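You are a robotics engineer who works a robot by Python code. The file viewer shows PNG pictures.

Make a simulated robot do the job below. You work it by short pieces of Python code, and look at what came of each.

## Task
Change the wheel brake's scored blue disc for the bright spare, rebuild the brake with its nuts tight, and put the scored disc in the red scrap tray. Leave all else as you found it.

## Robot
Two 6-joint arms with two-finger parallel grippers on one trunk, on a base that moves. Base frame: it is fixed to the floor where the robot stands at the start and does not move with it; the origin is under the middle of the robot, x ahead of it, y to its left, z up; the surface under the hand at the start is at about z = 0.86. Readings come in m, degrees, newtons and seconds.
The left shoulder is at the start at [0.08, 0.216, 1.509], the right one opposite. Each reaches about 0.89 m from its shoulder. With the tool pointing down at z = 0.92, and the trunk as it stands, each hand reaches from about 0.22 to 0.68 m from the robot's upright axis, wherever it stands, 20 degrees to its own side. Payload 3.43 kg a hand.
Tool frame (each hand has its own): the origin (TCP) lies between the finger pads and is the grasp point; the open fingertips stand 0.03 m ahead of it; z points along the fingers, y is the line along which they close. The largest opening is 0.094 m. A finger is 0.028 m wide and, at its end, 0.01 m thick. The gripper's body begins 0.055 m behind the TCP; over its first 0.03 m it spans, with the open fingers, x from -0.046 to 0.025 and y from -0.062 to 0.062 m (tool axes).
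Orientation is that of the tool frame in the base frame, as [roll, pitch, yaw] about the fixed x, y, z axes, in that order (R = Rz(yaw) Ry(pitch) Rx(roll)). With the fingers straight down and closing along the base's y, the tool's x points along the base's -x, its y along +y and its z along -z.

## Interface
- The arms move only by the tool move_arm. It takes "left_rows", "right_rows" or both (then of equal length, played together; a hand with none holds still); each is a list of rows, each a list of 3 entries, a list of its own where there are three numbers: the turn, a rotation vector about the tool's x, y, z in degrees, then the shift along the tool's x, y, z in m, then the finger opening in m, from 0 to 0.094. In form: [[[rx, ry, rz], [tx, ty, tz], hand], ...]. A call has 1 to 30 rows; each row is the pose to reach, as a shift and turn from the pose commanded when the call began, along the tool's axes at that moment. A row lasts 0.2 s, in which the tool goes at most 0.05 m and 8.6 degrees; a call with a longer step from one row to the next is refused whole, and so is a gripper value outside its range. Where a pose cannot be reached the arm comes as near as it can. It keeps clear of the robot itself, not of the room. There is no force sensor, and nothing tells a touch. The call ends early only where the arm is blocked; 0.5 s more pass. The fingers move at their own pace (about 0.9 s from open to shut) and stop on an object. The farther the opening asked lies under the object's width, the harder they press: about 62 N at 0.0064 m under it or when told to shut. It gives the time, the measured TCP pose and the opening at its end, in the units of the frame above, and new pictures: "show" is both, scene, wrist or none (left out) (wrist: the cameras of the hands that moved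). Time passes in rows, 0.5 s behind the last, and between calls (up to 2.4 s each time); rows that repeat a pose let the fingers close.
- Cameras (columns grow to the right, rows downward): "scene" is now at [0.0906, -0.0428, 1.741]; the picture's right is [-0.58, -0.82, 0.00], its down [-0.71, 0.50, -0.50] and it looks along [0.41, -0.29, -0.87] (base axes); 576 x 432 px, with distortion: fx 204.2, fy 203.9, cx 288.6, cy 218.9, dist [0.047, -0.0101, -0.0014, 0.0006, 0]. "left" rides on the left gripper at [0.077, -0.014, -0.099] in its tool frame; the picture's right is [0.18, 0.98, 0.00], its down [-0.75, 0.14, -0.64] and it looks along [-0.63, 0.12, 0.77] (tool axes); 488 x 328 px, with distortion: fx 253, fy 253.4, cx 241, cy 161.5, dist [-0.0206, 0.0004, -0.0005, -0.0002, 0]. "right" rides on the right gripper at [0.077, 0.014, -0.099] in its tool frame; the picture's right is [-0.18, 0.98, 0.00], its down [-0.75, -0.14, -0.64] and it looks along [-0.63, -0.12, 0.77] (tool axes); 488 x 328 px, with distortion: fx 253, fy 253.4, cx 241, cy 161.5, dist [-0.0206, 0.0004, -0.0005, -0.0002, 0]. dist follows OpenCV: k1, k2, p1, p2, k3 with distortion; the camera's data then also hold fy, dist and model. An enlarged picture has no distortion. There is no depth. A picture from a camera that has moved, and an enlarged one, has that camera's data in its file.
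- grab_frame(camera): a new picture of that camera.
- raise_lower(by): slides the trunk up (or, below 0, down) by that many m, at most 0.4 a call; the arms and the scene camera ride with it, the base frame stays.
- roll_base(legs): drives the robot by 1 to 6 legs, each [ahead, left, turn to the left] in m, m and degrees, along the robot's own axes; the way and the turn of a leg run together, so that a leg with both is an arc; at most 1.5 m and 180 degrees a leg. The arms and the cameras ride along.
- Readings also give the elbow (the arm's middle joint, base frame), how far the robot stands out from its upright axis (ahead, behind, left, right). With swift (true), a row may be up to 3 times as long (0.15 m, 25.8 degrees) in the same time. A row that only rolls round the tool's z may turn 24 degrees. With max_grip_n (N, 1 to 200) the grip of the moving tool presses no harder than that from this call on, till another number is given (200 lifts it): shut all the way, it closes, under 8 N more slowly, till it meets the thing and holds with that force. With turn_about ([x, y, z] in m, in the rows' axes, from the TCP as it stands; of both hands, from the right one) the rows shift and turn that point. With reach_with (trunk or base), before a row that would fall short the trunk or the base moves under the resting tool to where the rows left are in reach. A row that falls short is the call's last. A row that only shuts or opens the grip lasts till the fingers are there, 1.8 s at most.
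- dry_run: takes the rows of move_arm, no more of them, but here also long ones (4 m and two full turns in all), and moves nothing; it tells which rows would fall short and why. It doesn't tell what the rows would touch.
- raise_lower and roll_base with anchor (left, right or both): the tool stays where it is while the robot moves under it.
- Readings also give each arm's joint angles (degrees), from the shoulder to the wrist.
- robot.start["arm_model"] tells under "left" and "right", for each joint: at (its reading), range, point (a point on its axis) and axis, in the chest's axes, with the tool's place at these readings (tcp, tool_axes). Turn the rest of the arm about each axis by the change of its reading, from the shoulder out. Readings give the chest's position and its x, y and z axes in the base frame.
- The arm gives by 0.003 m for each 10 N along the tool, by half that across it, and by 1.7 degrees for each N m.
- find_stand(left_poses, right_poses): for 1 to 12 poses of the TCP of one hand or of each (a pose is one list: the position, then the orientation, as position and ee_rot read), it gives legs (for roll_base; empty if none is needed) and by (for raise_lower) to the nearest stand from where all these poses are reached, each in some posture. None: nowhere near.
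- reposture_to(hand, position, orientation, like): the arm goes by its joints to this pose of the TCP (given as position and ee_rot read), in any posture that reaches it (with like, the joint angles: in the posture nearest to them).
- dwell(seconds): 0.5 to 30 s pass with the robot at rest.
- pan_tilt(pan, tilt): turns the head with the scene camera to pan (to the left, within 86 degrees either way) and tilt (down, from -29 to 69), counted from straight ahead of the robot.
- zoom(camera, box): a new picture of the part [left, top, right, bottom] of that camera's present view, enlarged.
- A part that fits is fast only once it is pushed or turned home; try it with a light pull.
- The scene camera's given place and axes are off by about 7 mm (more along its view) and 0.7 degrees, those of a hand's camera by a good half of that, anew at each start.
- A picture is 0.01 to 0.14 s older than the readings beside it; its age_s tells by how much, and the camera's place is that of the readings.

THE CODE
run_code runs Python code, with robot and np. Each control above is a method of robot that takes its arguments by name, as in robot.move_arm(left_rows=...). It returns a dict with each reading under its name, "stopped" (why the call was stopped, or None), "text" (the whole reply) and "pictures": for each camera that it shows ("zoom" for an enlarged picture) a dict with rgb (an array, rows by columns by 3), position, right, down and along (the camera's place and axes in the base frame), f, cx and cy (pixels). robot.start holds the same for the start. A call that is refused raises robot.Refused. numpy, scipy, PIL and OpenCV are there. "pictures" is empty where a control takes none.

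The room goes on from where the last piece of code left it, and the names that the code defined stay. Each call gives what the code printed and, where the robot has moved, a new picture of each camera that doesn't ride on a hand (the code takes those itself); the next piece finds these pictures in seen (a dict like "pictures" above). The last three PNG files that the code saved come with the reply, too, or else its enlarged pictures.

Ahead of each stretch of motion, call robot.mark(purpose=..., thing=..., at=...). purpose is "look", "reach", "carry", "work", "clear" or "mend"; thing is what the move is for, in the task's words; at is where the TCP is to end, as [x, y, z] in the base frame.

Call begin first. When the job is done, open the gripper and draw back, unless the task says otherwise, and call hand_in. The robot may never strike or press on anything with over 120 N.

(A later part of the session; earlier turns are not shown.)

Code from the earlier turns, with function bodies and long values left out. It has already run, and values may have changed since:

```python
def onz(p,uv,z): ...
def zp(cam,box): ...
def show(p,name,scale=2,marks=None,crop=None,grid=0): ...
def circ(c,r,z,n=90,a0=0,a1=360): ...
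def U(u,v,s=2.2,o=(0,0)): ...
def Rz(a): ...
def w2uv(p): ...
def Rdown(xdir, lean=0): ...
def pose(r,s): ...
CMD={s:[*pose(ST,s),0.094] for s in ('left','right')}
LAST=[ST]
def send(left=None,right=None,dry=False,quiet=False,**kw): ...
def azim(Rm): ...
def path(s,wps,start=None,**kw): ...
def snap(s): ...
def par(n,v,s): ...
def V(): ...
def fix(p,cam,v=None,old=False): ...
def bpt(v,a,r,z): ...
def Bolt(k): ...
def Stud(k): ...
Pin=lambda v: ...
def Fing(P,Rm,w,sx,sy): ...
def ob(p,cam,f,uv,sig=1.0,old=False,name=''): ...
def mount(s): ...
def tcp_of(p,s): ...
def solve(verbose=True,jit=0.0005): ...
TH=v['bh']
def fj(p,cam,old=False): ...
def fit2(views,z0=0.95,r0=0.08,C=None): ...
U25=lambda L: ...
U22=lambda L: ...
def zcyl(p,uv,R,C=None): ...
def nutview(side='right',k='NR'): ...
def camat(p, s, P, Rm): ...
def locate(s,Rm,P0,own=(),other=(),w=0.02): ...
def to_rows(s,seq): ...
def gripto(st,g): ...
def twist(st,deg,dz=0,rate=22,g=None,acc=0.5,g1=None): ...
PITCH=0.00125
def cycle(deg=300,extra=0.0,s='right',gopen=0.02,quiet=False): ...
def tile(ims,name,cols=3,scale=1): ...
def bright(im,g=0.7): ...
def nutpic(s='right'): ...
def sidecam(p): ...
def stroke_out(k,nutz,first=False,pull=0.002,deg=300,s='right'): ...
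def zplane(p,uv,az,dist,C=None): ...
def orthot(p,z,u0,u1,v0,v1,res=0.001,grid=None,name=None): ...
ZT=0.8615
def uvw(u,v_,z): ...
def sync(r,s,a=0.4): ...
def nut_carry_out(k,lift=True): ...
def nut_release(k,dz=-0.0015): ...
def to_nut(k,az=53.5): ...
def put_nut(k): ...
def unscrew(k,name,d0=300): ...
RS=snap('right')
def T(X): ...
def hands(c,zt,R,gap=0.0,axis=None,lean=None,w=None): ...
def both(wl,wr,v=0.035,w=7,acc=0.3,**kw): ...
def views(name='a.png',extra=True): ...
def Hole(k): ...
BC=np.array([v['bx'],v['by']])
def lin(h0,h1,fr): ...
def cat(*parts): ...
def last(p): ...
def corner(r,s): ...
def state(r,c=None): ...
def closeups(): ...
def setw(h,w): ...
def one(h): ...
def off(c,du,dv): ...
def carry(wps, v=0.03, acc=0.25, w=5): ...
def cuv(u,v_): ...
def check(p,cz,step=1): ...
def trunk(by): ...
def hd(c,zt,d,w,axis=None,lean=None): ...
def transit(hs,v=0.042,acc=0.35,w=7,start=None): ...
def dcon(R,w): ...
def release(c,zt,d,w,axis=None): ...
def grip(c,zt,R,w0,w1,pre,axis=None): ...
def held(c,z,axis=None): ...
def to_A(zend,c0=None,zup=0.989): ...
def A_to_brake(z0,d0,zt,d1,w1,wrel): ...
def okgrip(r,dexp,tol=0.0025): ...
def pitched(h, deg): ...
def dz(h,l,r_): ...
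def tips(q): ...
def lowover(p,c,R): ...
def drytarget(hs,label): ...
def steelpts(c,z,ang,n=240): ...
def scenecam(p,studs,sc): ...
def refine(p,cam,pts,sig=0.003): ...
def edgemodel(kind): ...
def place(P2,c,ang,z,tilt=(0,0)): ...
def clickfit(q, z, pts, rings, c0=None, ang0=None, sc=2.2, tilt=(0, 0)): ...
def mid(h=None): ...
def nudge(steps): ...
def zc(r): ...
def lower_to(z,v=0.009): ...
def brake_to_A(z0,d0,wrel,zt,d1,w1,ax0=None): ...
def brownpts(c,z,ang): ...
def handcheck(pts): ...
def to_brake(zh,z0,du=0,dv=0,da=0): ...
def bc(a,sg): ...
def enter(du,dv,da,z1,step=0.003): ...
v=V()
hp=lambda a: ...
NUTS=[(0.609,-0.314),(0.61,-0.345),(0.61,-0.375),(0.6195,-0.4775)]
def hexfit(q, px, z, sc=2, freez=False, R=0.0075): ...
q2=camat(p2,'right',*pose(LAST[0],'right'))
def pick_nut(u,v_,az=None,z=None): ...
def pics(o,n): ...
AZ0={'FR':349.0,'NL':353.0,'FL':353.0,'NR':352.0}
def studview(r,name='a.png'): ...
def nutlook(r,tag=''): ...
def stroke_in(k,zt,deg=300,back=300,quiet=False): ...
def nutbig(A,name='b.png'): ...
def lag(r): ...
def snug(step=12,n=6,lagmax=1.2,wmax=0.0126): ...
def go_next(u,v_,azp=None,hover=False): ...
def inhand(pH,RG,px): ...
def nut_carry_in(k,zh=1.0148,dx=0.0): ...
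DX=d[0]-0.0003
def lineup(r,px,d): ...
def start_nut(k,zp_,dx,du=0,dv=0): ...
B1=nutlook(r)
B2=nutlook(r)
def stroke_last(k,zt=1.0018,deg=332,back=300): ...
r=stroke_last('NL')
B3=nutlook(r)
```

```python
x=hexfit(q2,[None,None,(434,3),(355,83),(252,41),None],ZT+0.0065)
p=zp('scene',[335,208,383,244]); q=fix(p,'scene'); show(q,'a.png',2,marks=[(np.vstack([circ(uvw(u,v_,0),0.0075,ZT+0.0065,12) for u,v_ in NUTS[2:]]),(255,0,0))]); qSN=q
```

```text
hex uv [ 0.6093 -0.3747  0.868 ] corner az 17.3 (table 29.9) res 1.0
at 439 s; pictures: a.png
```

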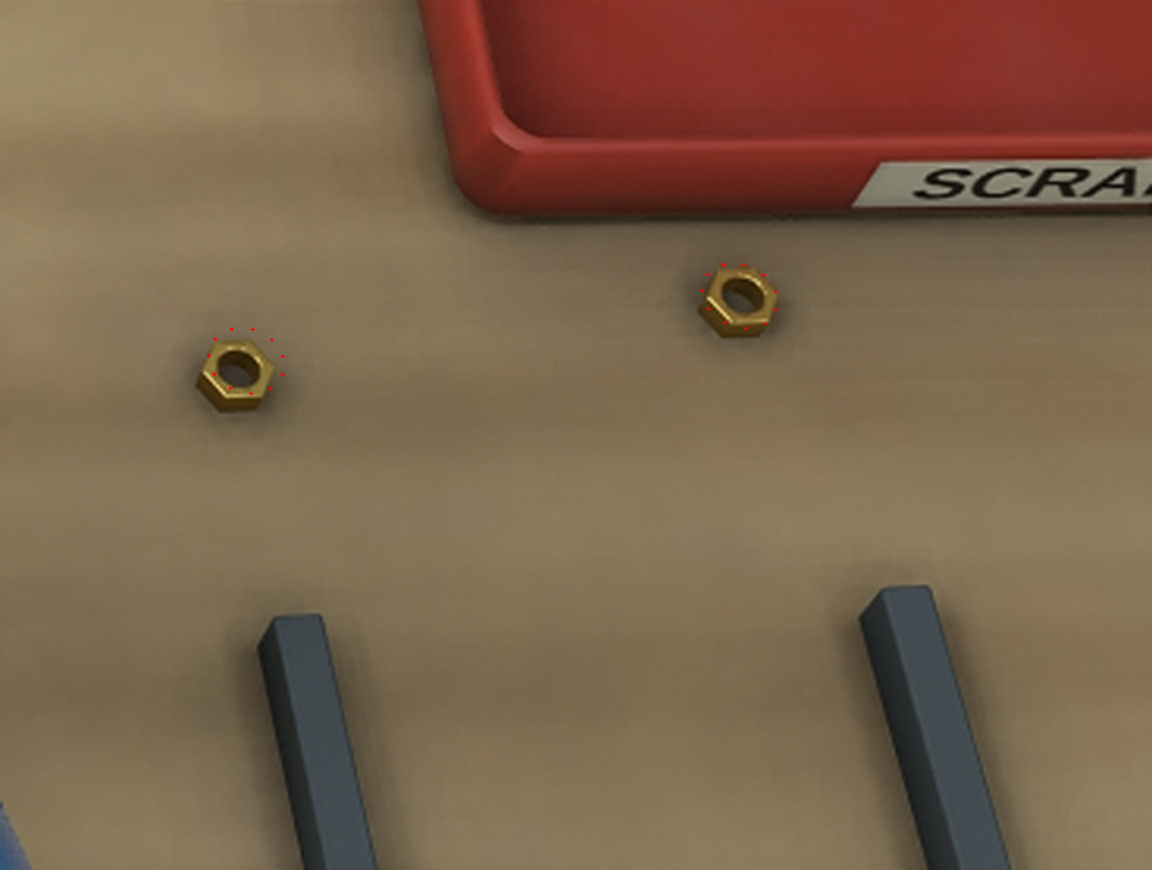

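```python
NUTS[2]=(0.6085,-0.3747)
s1,s2=go_next(*NUTS[2])
print([(round(float(np.linalg.norm(q_[0][:2]-BC)),3),round(float(q_[0][2]),3)) for q_ in s1+s2]); print(len(s1),len(s2))
assert min(q_[0][2] for q_ in s2 if np.linalg.norm(q_[0][:2]-BC)<0.115)>1.015
robot.mark(purpose='clear',thing='nut',at=[float(x) for x in s1[-1][0]])
r=send(right=s1)
pT=zp('right',[170,30,310,124]); show(pT,'b.png',2); RT=r
robot.mark(purpose='reach',thing='nut',at=[float(x) for x in s2[-1][0]])
r=send(right=s2); RG=r
pH=nutpic(); show(pH,'a.png',2)
pW=zp('right',[120,0,360,160]); qW=camat(pW,'right',*pose(r,'right')); show(qW,'c.png',2)
```

```text
[(0.032, 1.001), (0.032, 1.003), (0.032, 1.007), (0.032, 1.012), (0.031, 1.016), (0.03, 1.02), (0.027, 1.021), (0.022, 1.022), (0.015, 1.023), (0.012, 1.023), (0.02, 1.024), (0.032, 1.024), (0.045, 1.024), (0.057, 1.024), (0.069, 1.024), (0.083, 1.023), (0.097, 1.021), (0.11, 1.019), (0.124, 1.017), (0.136, 1.015), (0.148, 1.012), (0.159, 1.009), (0.17, 1.004), (0.182, 0.998), (0.193, 0.991), (0.202, 0.982), (0.21, 0.973), (0.216, 0.963), (0.22, 0.952), (0.222, 0.924), (0.222, 0.912), (0.222, 0.902), (0.222, 0.895), (0.222, 0.893), (0.222, 0.893)]
6 29
t441.1 right [ 0.4764 -0.2531  1.0208] az 55.7 err mm [ 0.6 -0.4  1. ] deg [-0.14 -0.03 -0.13] grip 0.022 q [-22.1, 9.9, 0.0, 101.6, -0.2, -111.3, 133.3] chest 1.4945
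t447.6 right [ 0.5124 -0.4983  0.8931] az 257.4 err mm [ 0.1 -0.   0.4] deg [ 0.34  0.13 -0.02] grip 0.0118 q [9.5, 21.2, 0.0, 62.8, 0.1, -84.1, -99.9] chest 1.4937
at 448 s; pictures: scene, b.png, a.png, c.png
```

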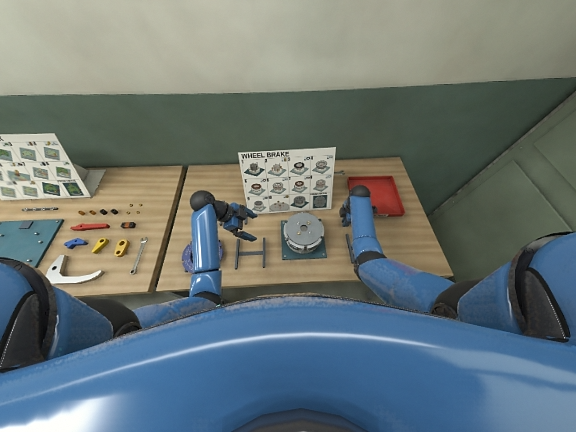

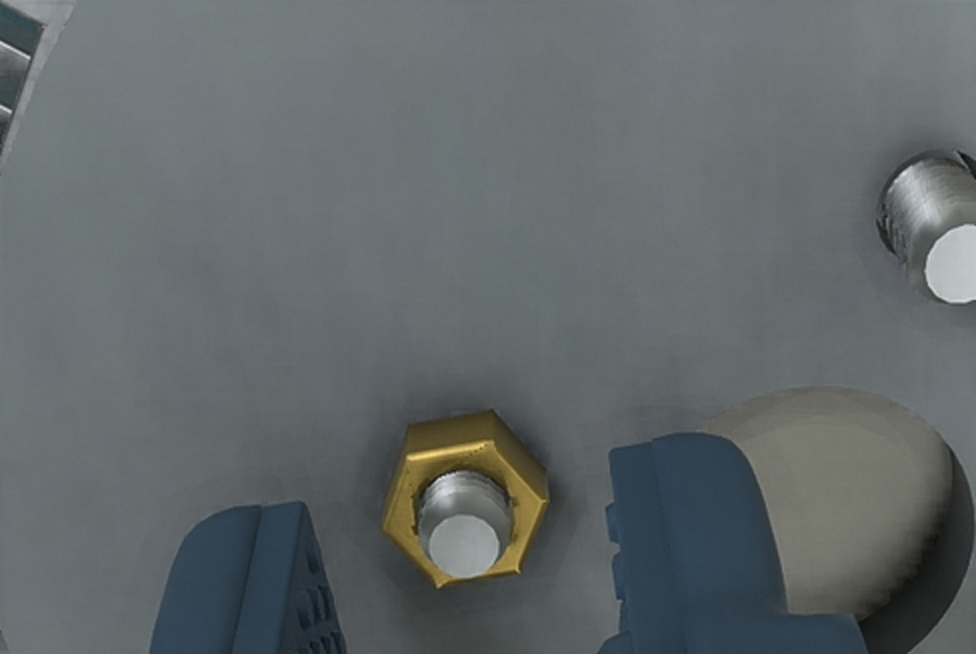

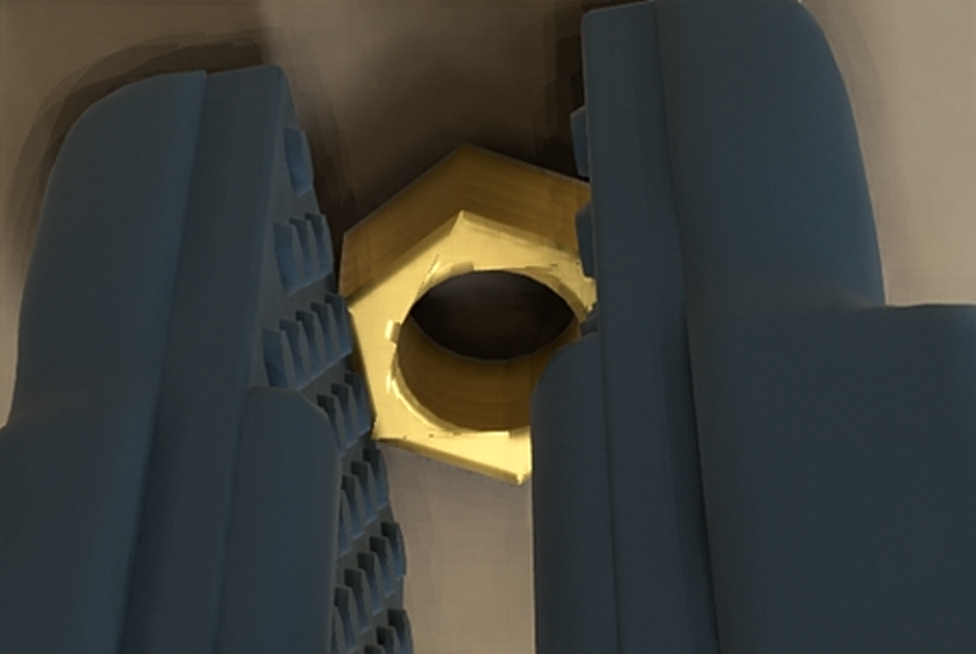

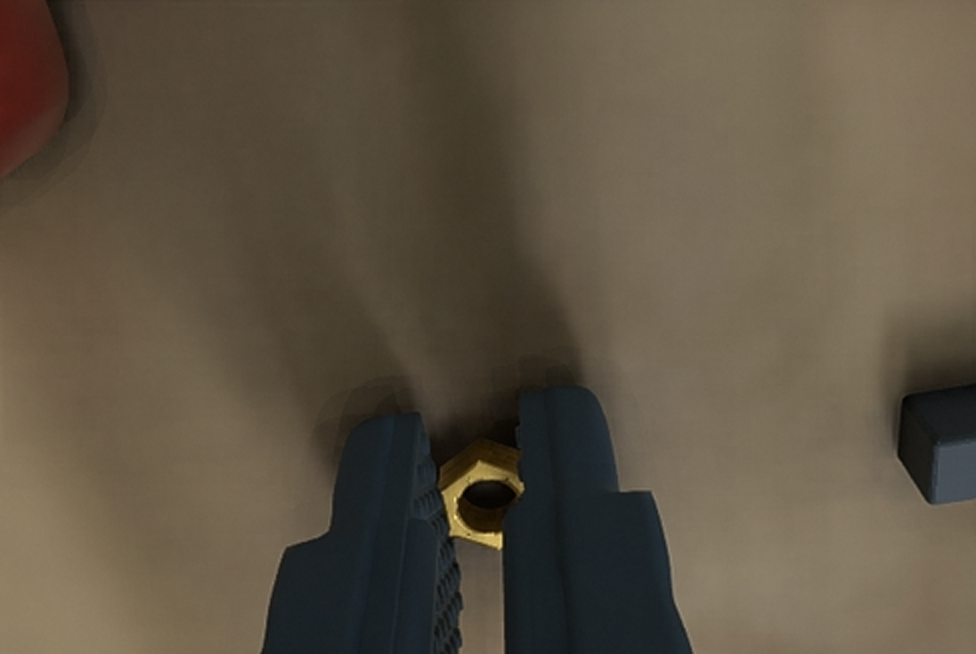

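```python
px=[(462,210),None,None,(520,485),(376,439),(346,300)]
d=inhand(pH,RG,px); DX=d[0]-0.0003
seq=nut_carry_in('FL',1.0152,DX)
print([(round(float(np.linalg.norm(q_[0][:2]-BC)),3),round(float(q_[0][2]),3)) for q_ in seq]); check({'right':seq},1.494)
robot.mark(purpose='carry',thing='nut',at=[float(x) for x in (*Stud('FL')(v)[:2],1.004)])
r=send(right=seq)
lineup(r,px,d)
```

```text
hex uv [ 0.6079 -0.3752  0.868 ] corner az 17.1 (table 29.6) res 3.1
in hand [ 0.59  0.67 25.1 ]
[(0.222, 0.9), (0.222, 0.918), (0.222, 0.948), (0.216, 0.968), (0.2, 0.985), (0.177, 1.001), (0.153, 1.011), (0.13, 1.016), (0.108, 1.019), (0.085, 1.021), (0.061, 1.022), (0.04, 1.023), (0.026, 1.023), (0.027, 1.022), (0.031, 1.019), (0.032, 1.015)]
1.494 {'right': 'wrist -109.9 elbow 64.3 q7 -166..-100 err 0.0000'}
t451.2 right [ 0.52   -0.2612  1.0146] az 352.8 err mm [ 0.5 -1.3 -0.6] deg [-0.01 -0.1  -0.2 ] grip 0.0118 q [-20.1, 16.4, 0.0, 91.8, 0.0, -108.1, -165.7] chest 1.4937
hex uv [ 0.5651 -0.1423  0.9895] corner az 52.5 (table 5.1) res 3.1
at 451 s; pictures: scene, a.png, b.png
```

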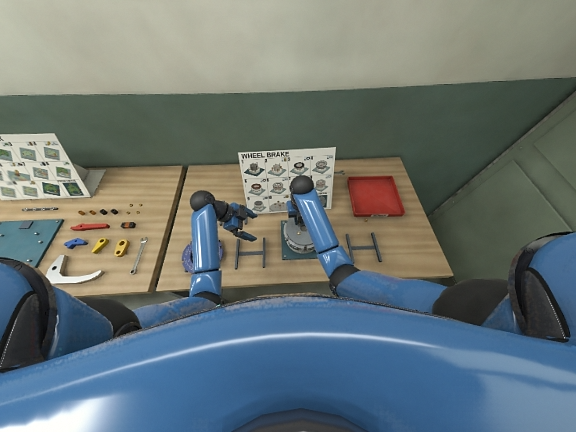

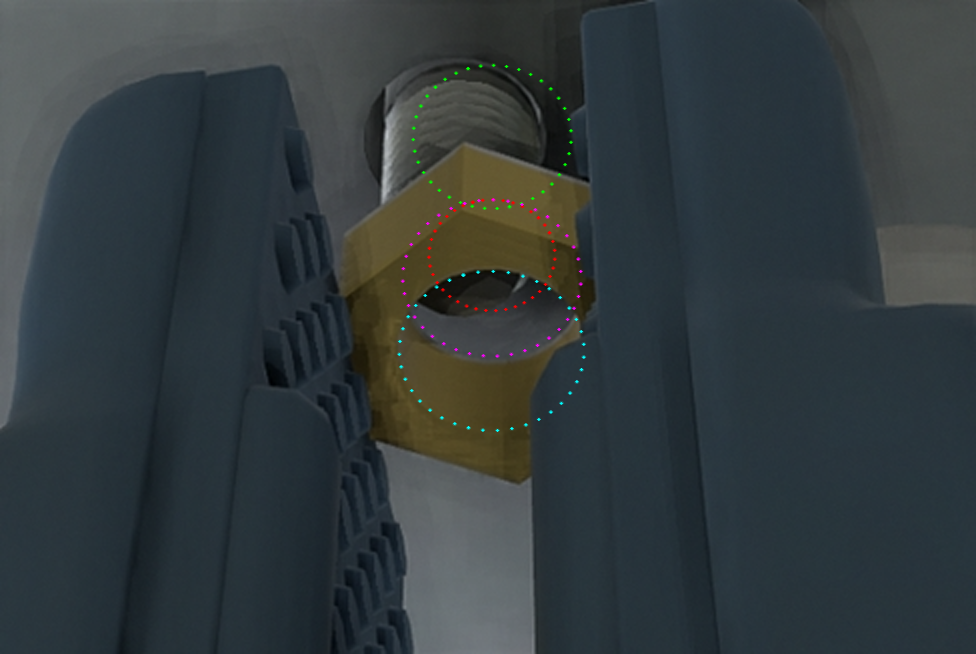

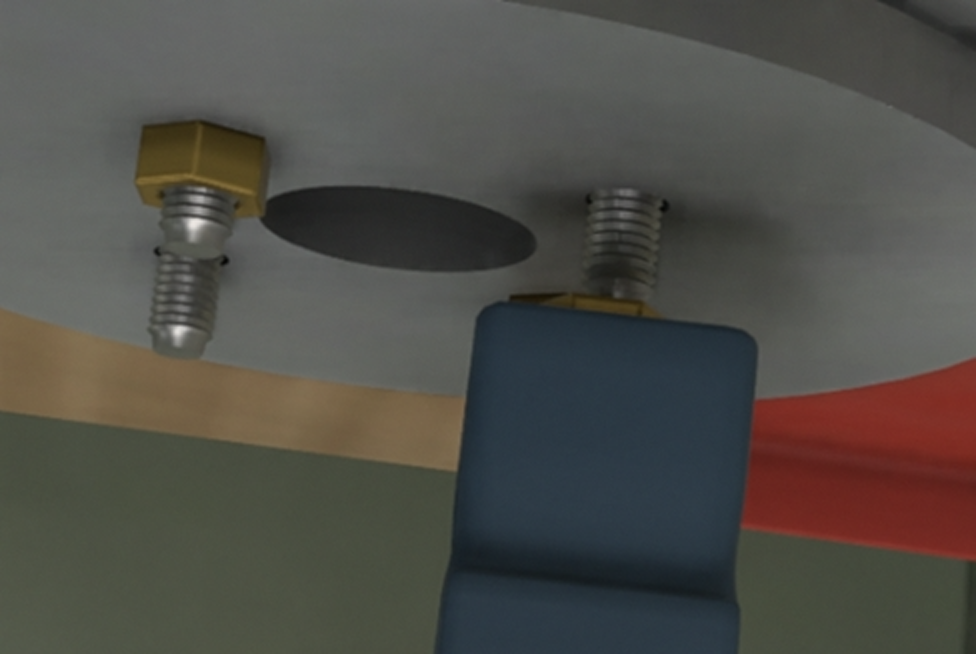

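```python
r=start_nut('FL',1.005,DX,dv=0.001)
C1=nutlook(r); nutbig(C1[0])
```

```text
t455.2 right [ 0.5202 -0.2585  1.0073] az 53.2 err mm [0.3 0.7 3.3] deg [-0.08  0.06  0.2 ] grip 0.0118 q [-20.3, 16.4, 0.0, 90.3, -0.1, -106.7, 134.2] chest 1.4947
f 1.0
at 455 s; pictures: scene, a.png, b.png
```

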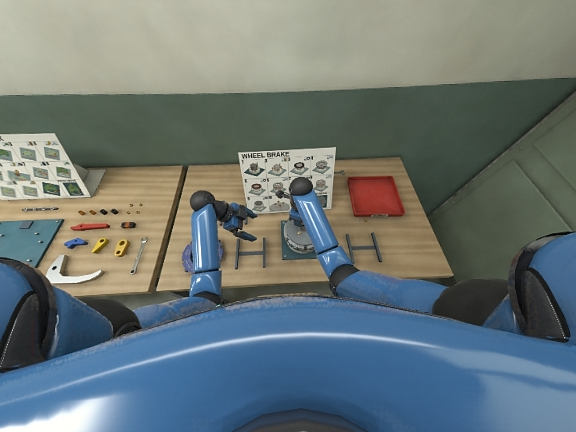

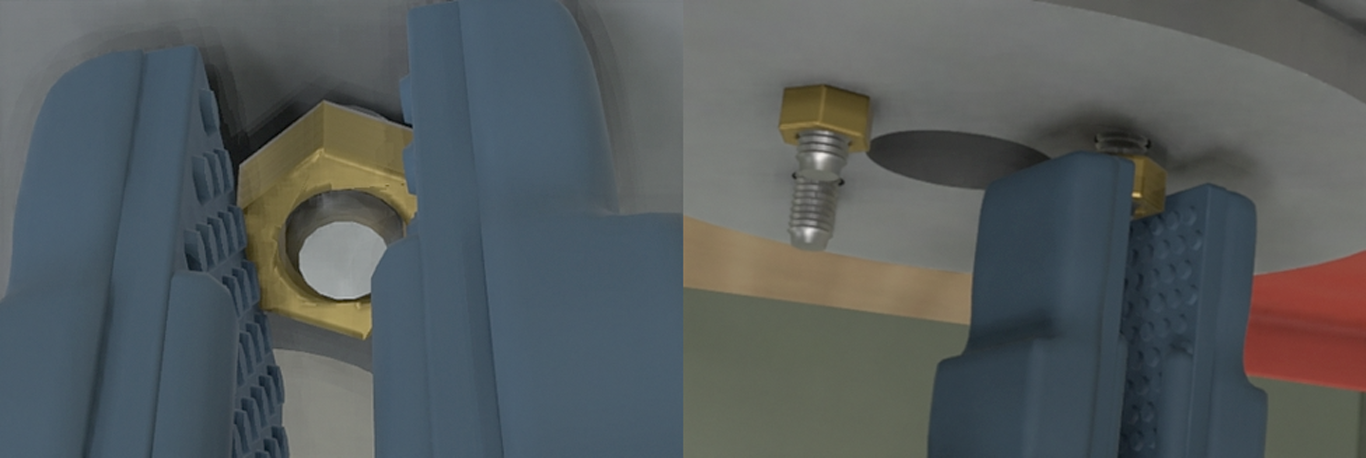

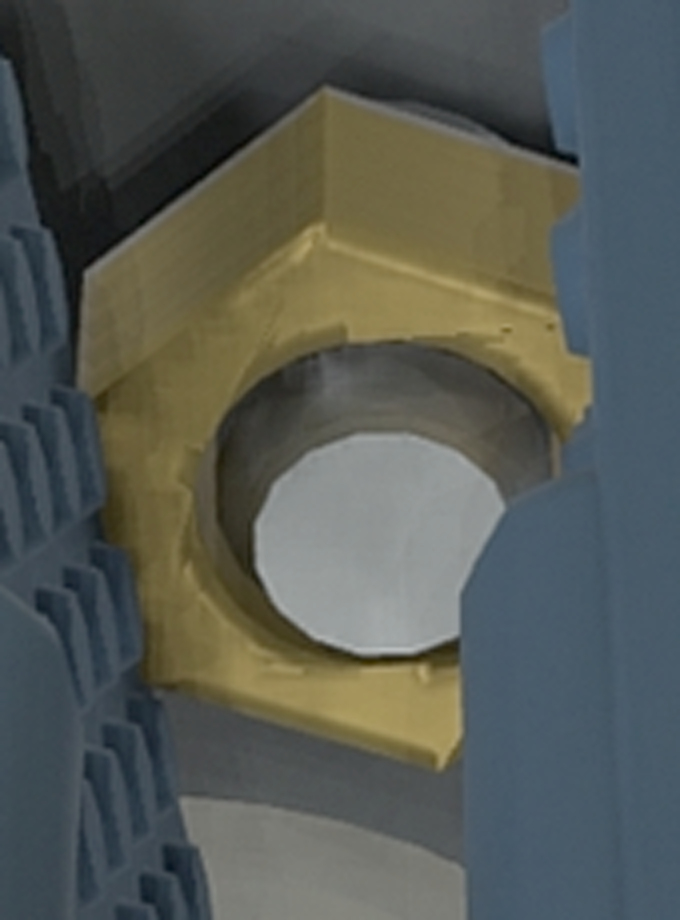

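```python
ok=True
for zt in (1.0035,1.0025,1.002):
    r=stroke_in('FL',zt)
    if lag(r)>0.6 or r['right_grip_width']>0.0124: ok=False; break
C2=nutlook(r); nutbig(C2[0],'c.png')
if ok:
    r=stroke_last('FL',deg=333)
    C3=nutlook(r); nutbig(C3[0])
```

```text
t462.6 right [ 0.521  -0.2592  1.0018] az 53.0 err mm [ 1.2  0.7 -0.7] deg [ 0.06  0.08 -0.  ] grip 0.0119 q [-20.2, 16.2, 0.0, 89.7, 0.2, -105.8, 134.4] chest 1.4947
t470.1 right [ 0.5199 -0.2585  1.0015] az 53.2 err mm [0.1 1.4 0. ] deg [0.18 0.24 0.2 ] grip 0.0119 q [-20.2, 16.1, 0.0, 89.6, 0.2, -105.8, 134.1] chest 1.4947
t478.3 right [ 0.5195 -0.2597  1.0017] az 53.2 err mm [-0.3  0.2  0.7] deg [0.1 0.3 0.2] grip 0.0118 q [-20.1, 16.1, 0.0, 89.7, 0.1, -105.8, 134.1] chest 1.4925
t487.9 right [ 0.5197 -0.2599  1.003 ] az 21.1 err mm [-0.1  0.   2. ] deg [ 0.13 -0.06  1.1 ] grip 0.0121 q [-20.1, 16.0, 0.0, 89.9, 0.2, -105.8, 166.1] chest 1.4948
lag 1.10
at 488 s; pictures: scene, c.png, a.png, b.png
```

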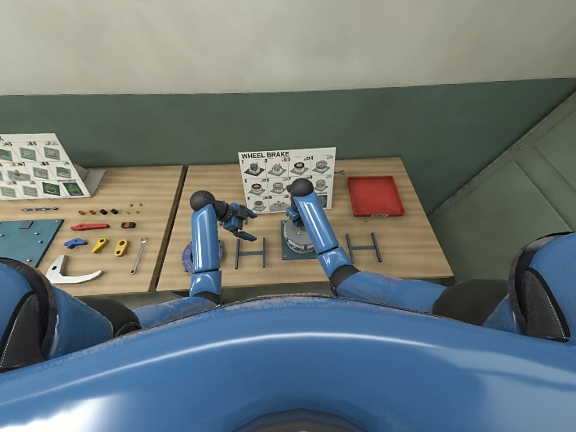

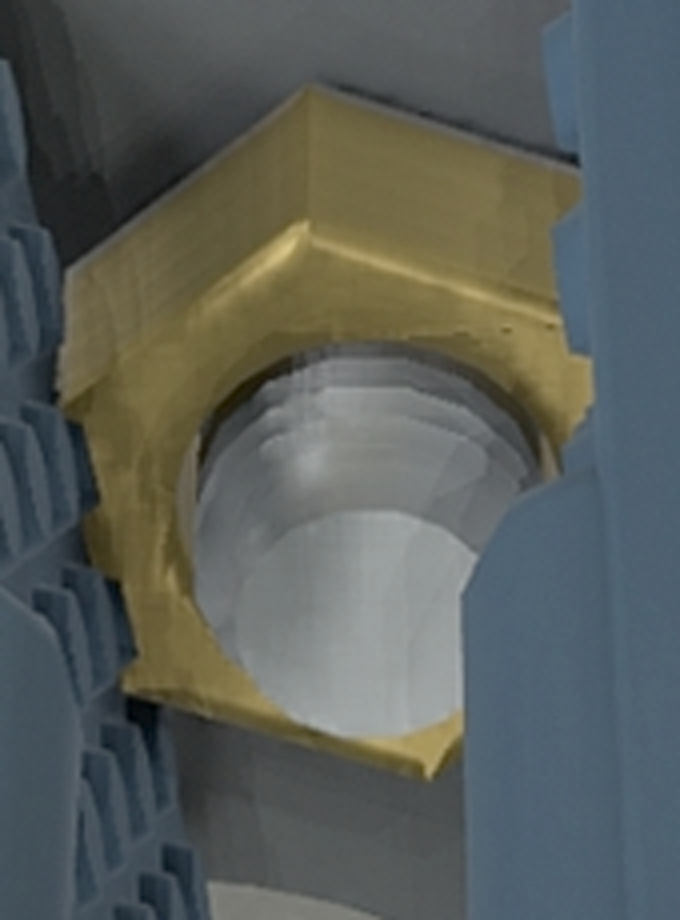

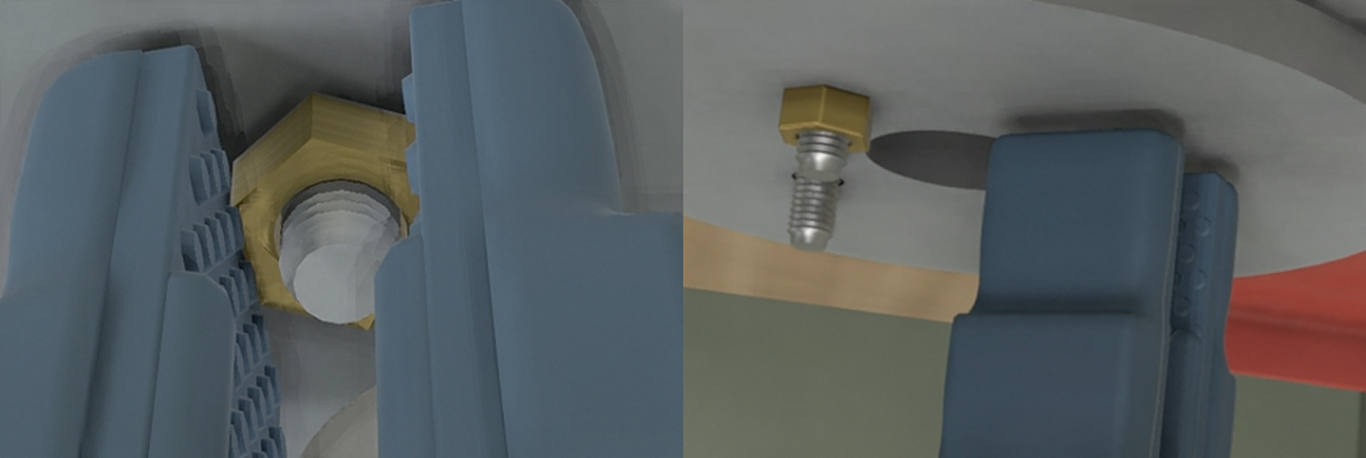

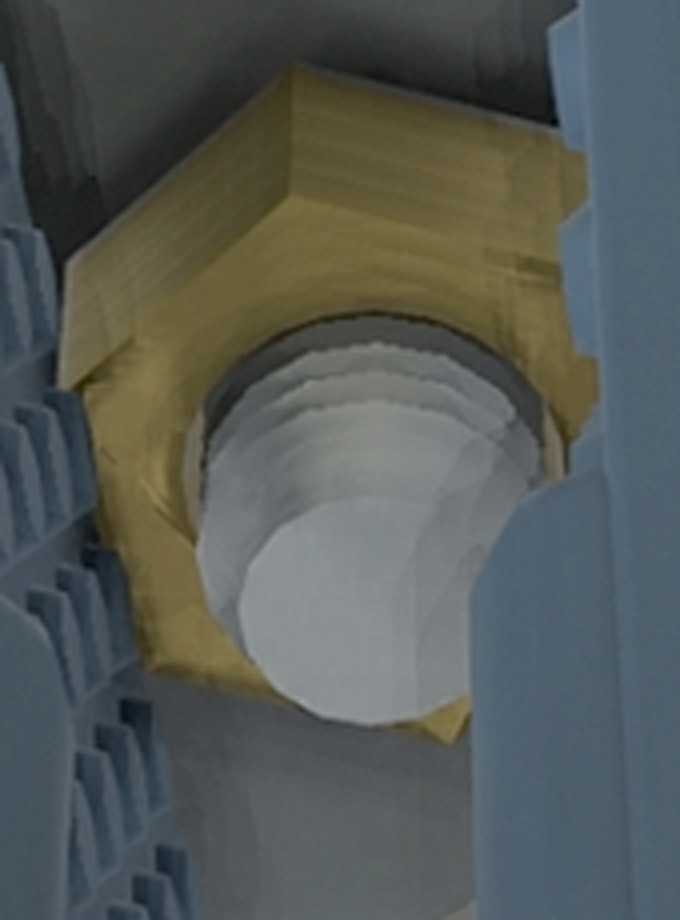

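```python
x=hexfit(qSN,[(778,299),(765,324),(727,324),(704,298),(716,270),(756,268)],ZT+0.0065)
for nm,uv,z in (('foot',(740,217),ZT),('foot',(1000,214),ZT),('rim',(740,143),ZT+0.025),('rim',(740,143),ZT+0.02),('rim',(740,143),ZT+0.03),('inner',(740,137),ZT+0.025)):
    print(nm,np.round(w2uv(onz(qSN,[U(*uv,2)],z)[0]),4))
pL=zp('left',[225,150,345,230]); qL=camat(pL,'left',*pose(LAST[0],'left'))
ln=lambda a,b,n=40:np.linspace(a,b,n)
show(qL,'a.png',2.4,marks=[(ln(uvw(0.641,-0.425,ZT),uvw(0.641,-0.665,ZT)),(0,255,0)),(ln(uvw(0.641,-0.425,ZT+0.025),uvw(0.641,-0.665,ZT+0.025)),(255,255,0)),(ln(uvw(0.641,-0.425,ZT+0.025),uvw(0.89,-0.425,ZT+0.025)),(255,255,0)),(ln(uvw(0.641,-0.425,ZT),uvw(0.89,-0.425,ZT)),(0,255,0))])
show(RS,'b.png',2.4)
p=zp('scene',[335,165,415,225]); qTR=fix(p,'scene'); show(qTR,'c.png',2)
```

```text
hex uv [ 0.6191 -0.4777  0.868 ] corner az 13.3 (table 25.9) res 0.9
foot [ 0.6412 -0.485   0.8615]
foot [ 0.6391 -0.5386  0.8615]
rim [ 0.6444 -0.4775  0.8865]
rim [ 0.6473 -0.4799  0.8815]
rim [ 0.6415 -0.4752  0.8915]
inner [ 0.6458 -0.4779  0.8865]
at 488 s; pictures: a.png, b.png, c.png
```

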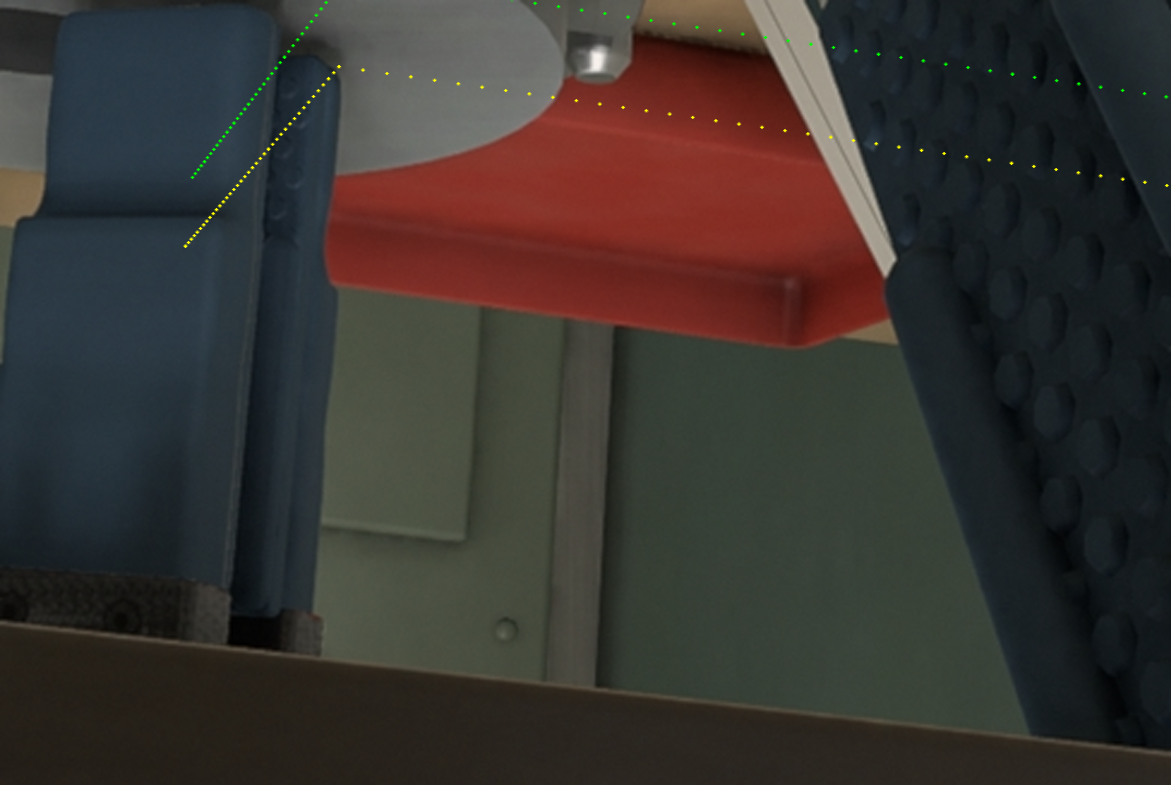

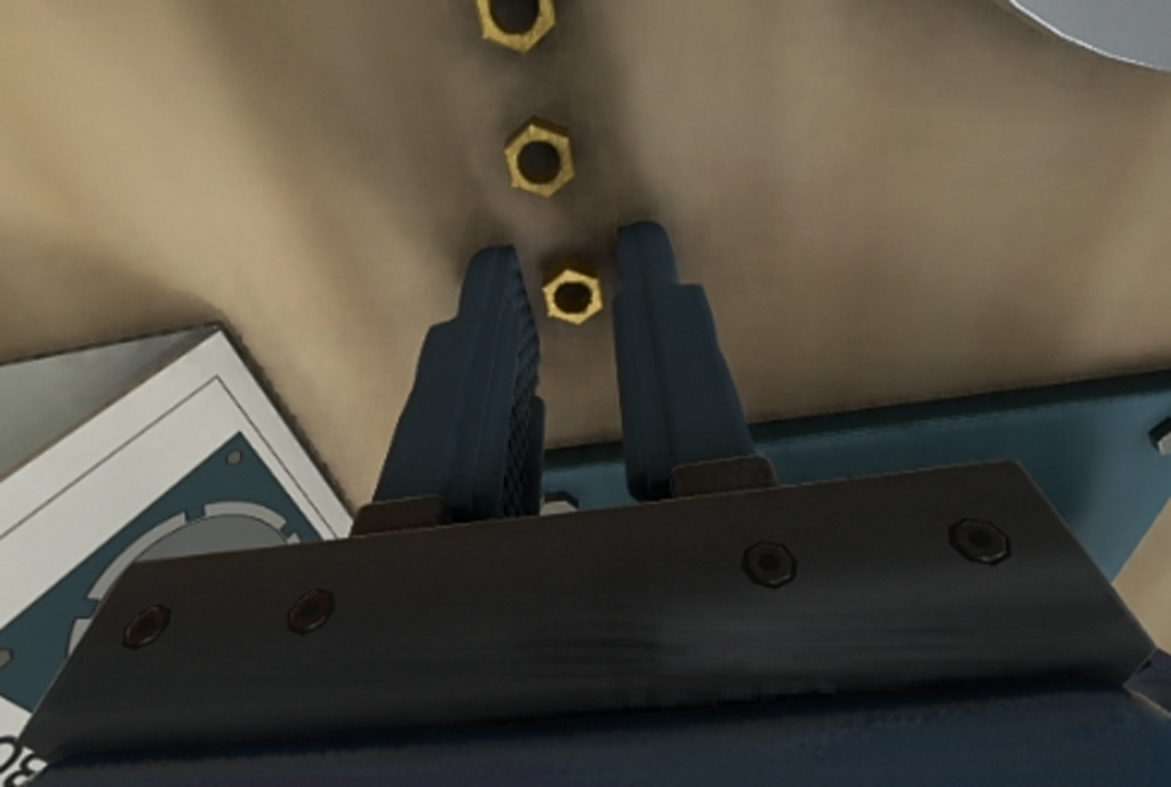

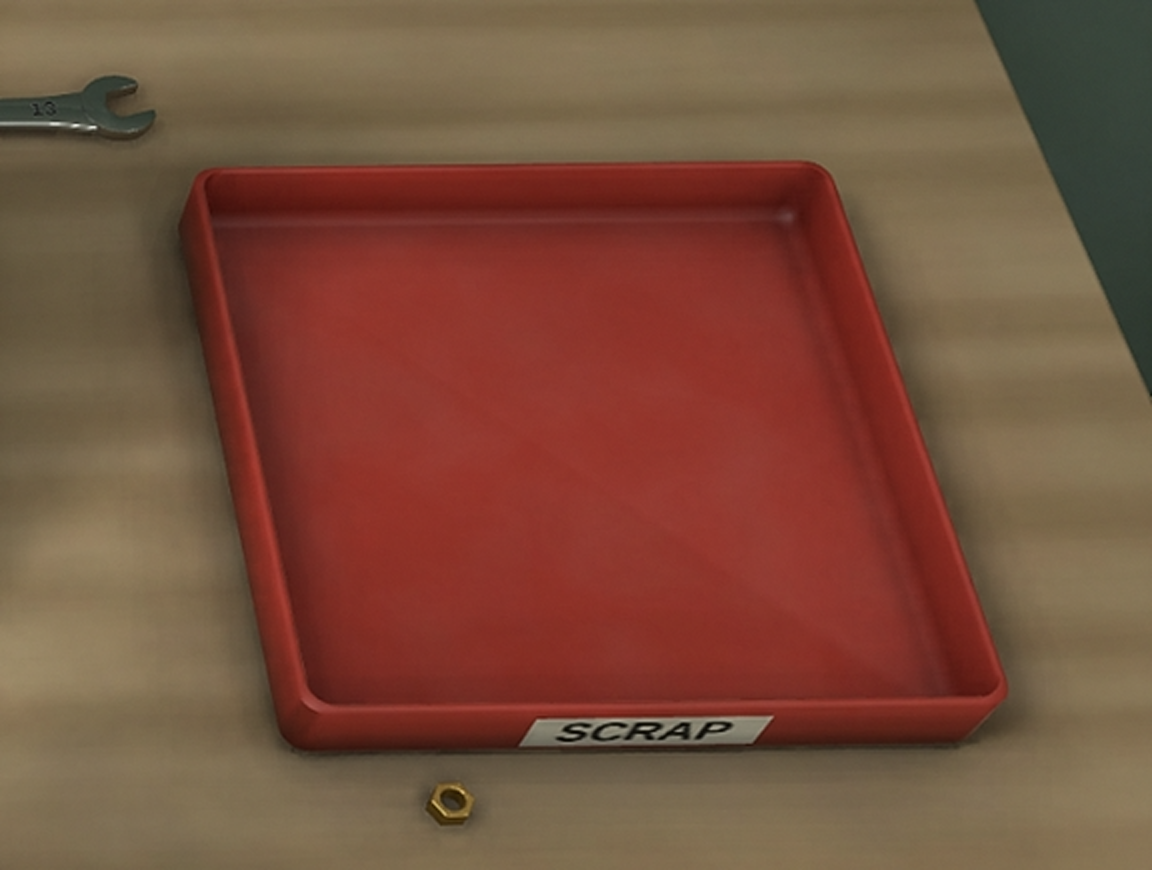

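```python
AZ4=(TH+206)%360; NU=uvw(0.6203,-0.4786,0); e4=Rdown(AZ4)[:,0]; T4=NU+0.0035*e4; u4,v4,_=w2uv(T4)
st=CMD['right']; s1=gripto(st,0.022); a1=azim(st[1])%360; u0,v0,_=w2uv(st[0]); A=lambda f:Rdown(a1+(AZ4-a1)*f)
wp=[(uvw(u0,v0,1.012),A(0.1),0.022),(uvw(u0+0.001,v0-0.006,1.021),A(0.2),0.022),(uvw(0.572,-0.24,1.024),A(0.45),0.021),(uvw(0.59,-0.39,1.005),A(0.74),0.02),(uvw(u4-0.003,v4+0.006,0.955),Rdown(AZ4-8),0.019),(uvw(u4,v4,0.926),Rdown(AZ4),0.019)]
s2=path('right',wp,start=list(s1[-1]),v=0.04,w=8.4,acc=0.45)
print([(round(float(np.linalg.norm(q_[0][:2]-BC)),3),round(float(q_[0][2]),3)) for q_ in s1+s2]); print(len(s1),len(s2))
check({'right':s2+[(uvw(u4,v4,0.892),Rdown(AZ4),0.019)]},1.494)
assert min(q_[0][2] for q_ in s2[5:] if np.linalg.norm(q_[0][:2]-BC)<0.115)>1.015
robot.mark(purpose='clear',thing='nut',at=[float(x) for x in s2[4][0]])
r=send(right=s1)
robot.mark(purpose='reach',thing='nut',at=[float(x) for x in uvw(u4,v4,ZT+0.031)])
r=send(right=s2)
p4=zp('right',[150,30,330,151]); q4=camat(p4,'right',*pose(r,'right'))
P,Rm=pose(r,'right')
foot=lambda y0,y1,z:np.array([P+Rm@np.array([x,s*y,0])+[0,0,z-P[2]] for s in (1,-1) for x in np.linspace(-.014,.014,8) for y in (y0,y1)])
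show(q4,'a.png',2.4,marks=[(foot(0.0095,0.0195,ZT+0.001),(255,255,0)),(foot(0.024,0.024,ZT+0.03),(0,255,255)),(circ(NU,0.0075,ZT+0.0065,12),(255,0,0))])
```

```text
[(0.032, 1.001), (0.032, 1.003), (0.032, 1.007), (0.032, 1.012), (0.031, 1.017), (0.029, 1.021), (0.026, 1.022), (0.026, 1.023), (0.037, 1.023), (0.056, 1.024), (0.075, 1.024), (0.097, 1.024), (0.121, 1.022), (0.146, 1.02), (0.171, 1.017), (0.196, 1.012), (0.22, 1.008), (0.242, 1.002), (0.266, 0.994), (0.288, 0.983), (0.307, 0.97), (0.319, 0.955), (0.325, 0.935), (0.326, 0.926)]
1 23
1.494 {'right': 'wrist -110.5 elbow 48.7 q7 -47..164 err 0.0000'}
t489.3 right [ 0.5191 -0.2586  1.0004] az 20.1 err mm [-0.7  1.3 -0.6] deg [ 0.16 -0.15  0.1 ] grip 0.0223 q [-20.2, 15.9, 0.0, 89.9, 0.1, -105.8, 167.4] chest 1.4938
t494.4 right [ 0.4983 -0.6027  0.9265] az 193.4 err mm [0.6 0.3 0.5] deg [-0.05 -0.22 -0.02] grip 0.0201 q [20.9, 27.1, 0.0, 59.4, 0.1, -86.3, -47.2] chest 1.4938
at 494 s; pictures: scene, a.png
```

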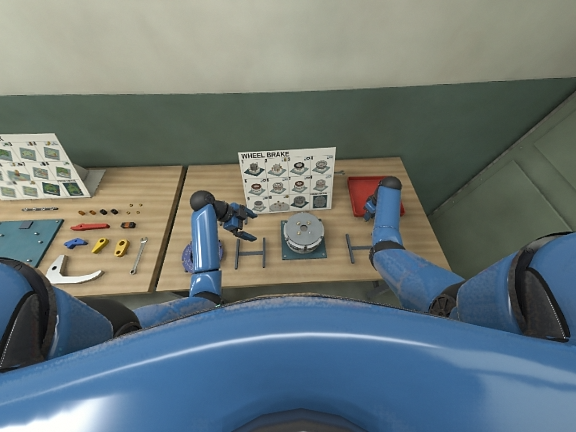

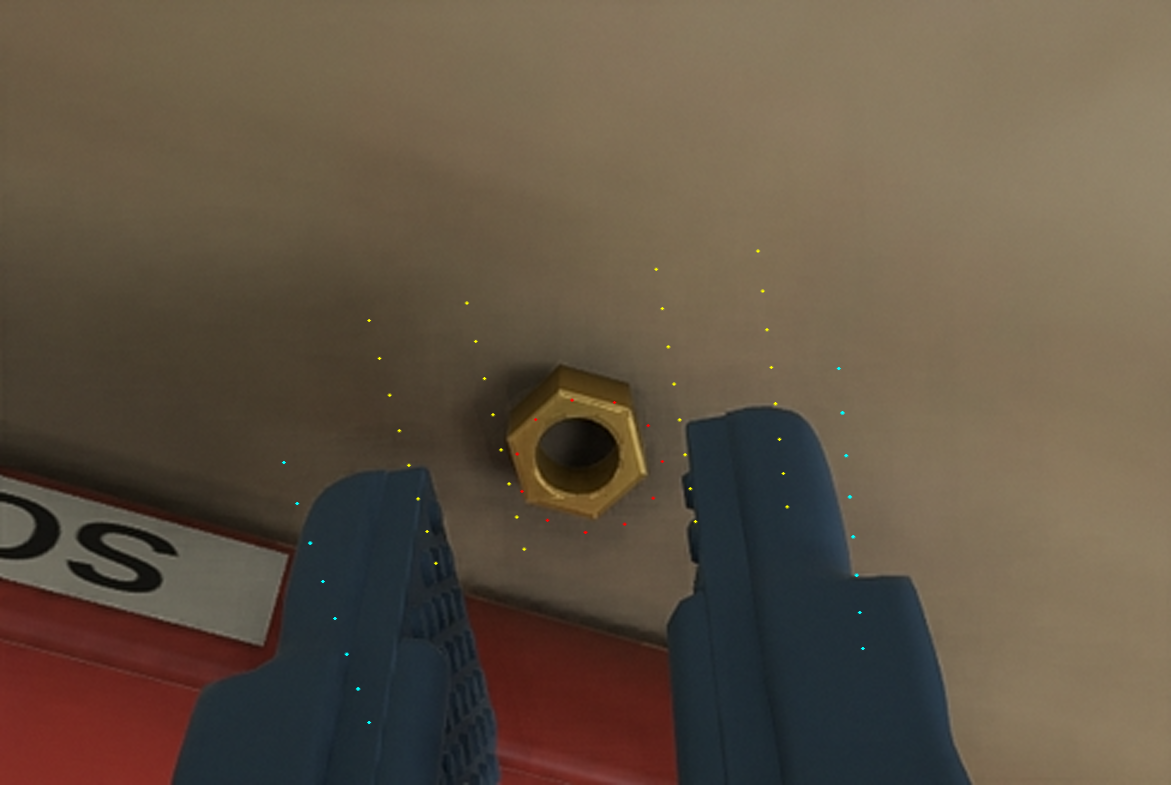

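```python
x=hexfit(q4,[(560,389),(632,407),(648,477),(597,518),(527,498),(506,437)],ZT+0.0065,sc=2.4)
N4=np.array([x[0],x[1],0]); print('nut in tool',np.round(Rm.T@(N4-P)*1000,1))
F=np.array([w2uv(onz(q4,[U(*uv,2.4)],ZT)[0]) for uv in ((0,468),(290,545),(470,591),(665,647))]); print(F.round(4))
for z in (0.025,0.03): print(z,[np.round(w2uv(onz(q4,[U(*uv,2.4)],ZT+z)[0]),4) for uv in ((0,620),(0,641),(195,690),(520,750),(540,773))])
kw=np.polyfit(F[:,1],F[:,0],1)
for sh in (0.0035,0.004):
  for dy in (0,0.0008):
    c=N4+sh*Rm[:,0]+dy*Rm[:,1]
    for y in (0.0195,0.024):
        k=[w2uv(c+Rm@np.array([-0.014,s*y,0])) for s in (1,-1)]; print(sh,dy,y,[round((np.polyval(kw,a[1])-a[0])*1000,1) for a in k])
```

```text
hex uv [ 0.6194 -0.48    0.868 ] corner az 16.8 (table 29.4) res 1.3
nut in tool [  1.8   0.6 926.5]
[[ 0.6408 -0.5382  0.8615]
 [ 0.6416 -0.507   0.8615]
 [ 0.6419 -0.4865  0.8615]
 [ 0.643  -0.463   0.8615]]
0.025 [array([ 0.6422, -0.5314,  0.8865]), array([ 0.6447, -0.5313,  0.8865]), array([ 0.6453, -0.5123,  0.8865]), array([ 0.6437, -0.4793,  0.8865]), array([ 0.646 , -0.4766,  0.8865])]
0.03 [array([ 0.6386, -0.5303,  0.8915]), array([ 0.641 , -0.5301,  0.8915]), array([ 0.6416, -0.5119,  0.8915]), array([ 0.6401, -0.4801,  0.8915]), array([ 0.6423, -0.4774,  0.8915])]
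0.0035 0 0.0195 [np.float64(22.7), np.float64(4.6)]
0.0035 0 0.024 [np.float64(24.8), np.float64(2.5)]
0.0035 0.0008 0.0195 [np.float64(23.1), np.float64(5.0)]
0.0035 0.0008 0.024 [np.float64(25.2), np.float64(2.9)]
0.004 0 0.0195 [np.float64(23.2), np.float64(5.1)]
0.004 0 0.024 [np.float64(25.3), np.float64(3.0)]
0.004 0.0008 0.0195 [np.float64(23.5), np.float64(5.4)]
0.004 0.0008 0.024 [np.float64(25.6), np.float64(3.4)]
at 494 s; pictures: none, as the robot has not moved
```

```python
AZ4=(TH+208)%360; T4=N4+0.0036*Rdown(AZ4)[:,0]; u4,v4,_=w2uv(T4)
st=CMD['right']; seq=[(uvw(u4,v4,z),Rdown(AZ4),0.019) for z in (0.921,0.912,0.903,0.8962,ZT+0.0312)]; seq+=gripto(seq[-1],0.0)
r=send(right=seq); RG=r
pH=zp('right',[200,100,280,154]); show(pH,'a.png',2)
show(zp('right',[150,60,330,181]),'b.png',2)
```

```text
t496.4 right [ 0.4973 -0.6054  0.8931] az 195.6 err mm [ 0.8 -1.1  0.4] deg [ 0.05 -0.19  0.18] grip 0.0118 q [21.2, 28.9, 0.0, 50.2, 0.1, -79.1, -49.8] chest 1.4938
at 496 s; pictures: scene, a.png, b.png
```

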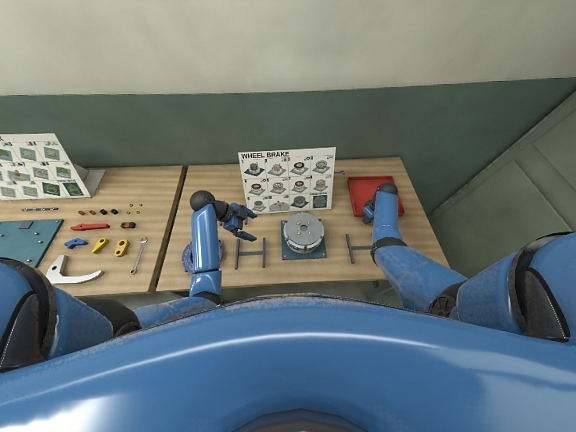

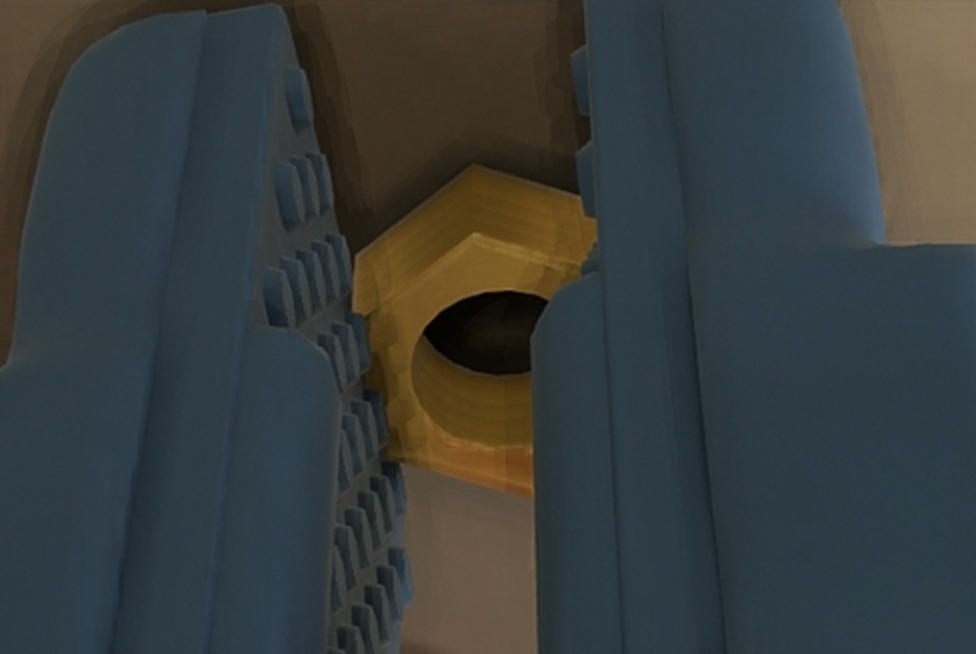

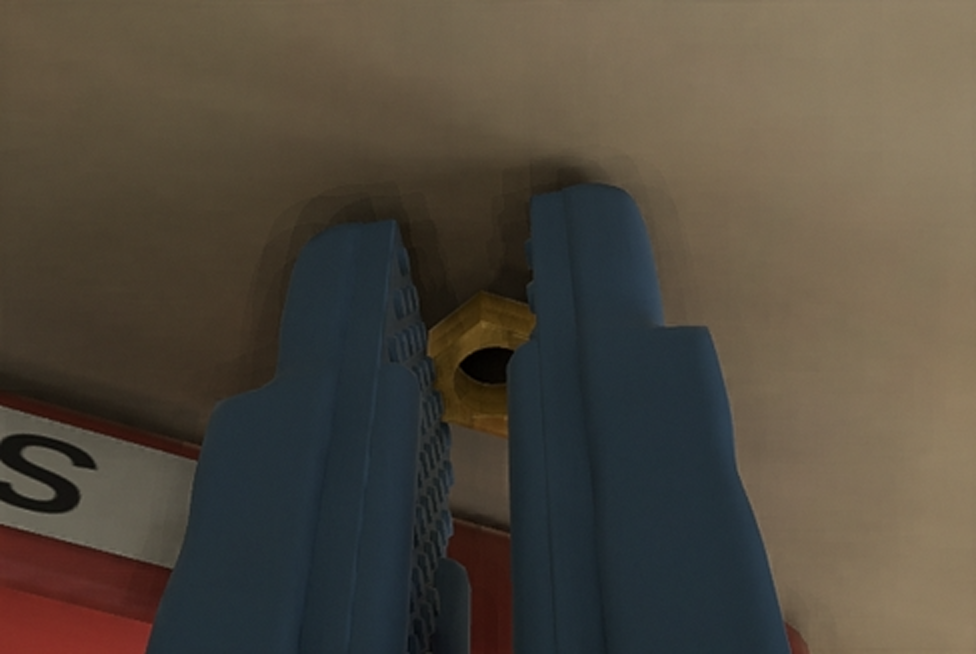

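```python
px=[(475,232),None,None,(535,498),(391,459),(358,316)]
d=inhand(pH,RG,px); DX=d[0]-0.0003
k='NR'; zh=1.0152
st=CMD['right']; u,v_,_=w2uv(st[0]); a1=azim(st[1])%360; az0=AZ0[k]; xy=Stud(k)(v)[:2]-DX*Rdown(az0)[:2,0]
wp=[(uvw(u-0.002,v_,0.912),st[1],0.0),(uvw(u-0.01,v_+0.004,0.945),Rdown(a1+9),0.0),(uvw(0.575,-0.39,0.998),Rdown(a1+(az0-a1)*0.4),0.0),(uvw(0.545,-0.29,1.02),Rdown(a1+(az0-a1)*0.68),0.0)]
dd=xy-wp[-1][0][:2]; dd/=np.linalg.norm(dd)
wp+=[(np.array([*(xy-0.02*dd),1.0225]),Rdown(az0-10),0.0),(np.array([*xy,zh+0.003]),Rdown(az0-0.5),0.0),(np.array([*xy,zh]),Rdown(az0),0.0)]
seq=path('right',wp,v=0.04,w=8.3,acc=0.3)
print([(round(float(np.linalg.norm(q_[0][:2]-BC)),3),round(float(q_[0][2]),3)) for q_ in seq]); check({'right':seq},1.494)
robot.mark(purpose='carry',thing='nut',at=[float(x) for x in (*Stud('NR')(v)[:2],1.004)])
r=send(right=seq)
_np=nutpic; nutpic=lambda s='right':zp(s,[200,100,280,154])
lineup(r,px,d); nutpic=_np
```

```text
hex uv [ 0.6203 -0.4804  0.868 ] corner az 15.9 (table 28.5) res 3.2
in hand [-3.63  0.46 25.11]
[(0.327, 0.9), (0.327, 0.917), (0.323, 0.941), (0.316, 0.954), (0.306, 0.964), (0.292, 0.973), (0.276, 0.981), (0.259, 0.988), (0.242, 0.994), (0.226, 0.999), (0.208, 1.005), (0.189, 1.01), (0.17, 1.014), (0.151, 1.018), (0.131, 1.02), (0.114, 1.021), (0.097, 1.021), (0.079, 1.022), (0.063, 1.022), (0.047, 1.022), (0.034, 1.021), (0.029, 1.019), (0.029, 1.015)]
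1.494 {'right': 'wrist -112.3 elbow 52.4 q7 -169..-50 err 0.0000'}
t501.3 right [ 0.4708 -0.2943  1.0154] az 351.9 err mm [1.  0.4 0.2] deg [-0.17  0.23 -0.1 ] grip 0.0118 q [-16.2, 8.4, 0.0, 102.7, -0.2, -111.3, -168.7] chest 1.4938
hex uv [ 0.5199 -0.1855  0.9903] corner az 52.2 (table 4.8) res 3.3
at 501 s; pictures: scene, a.png, b.png
```

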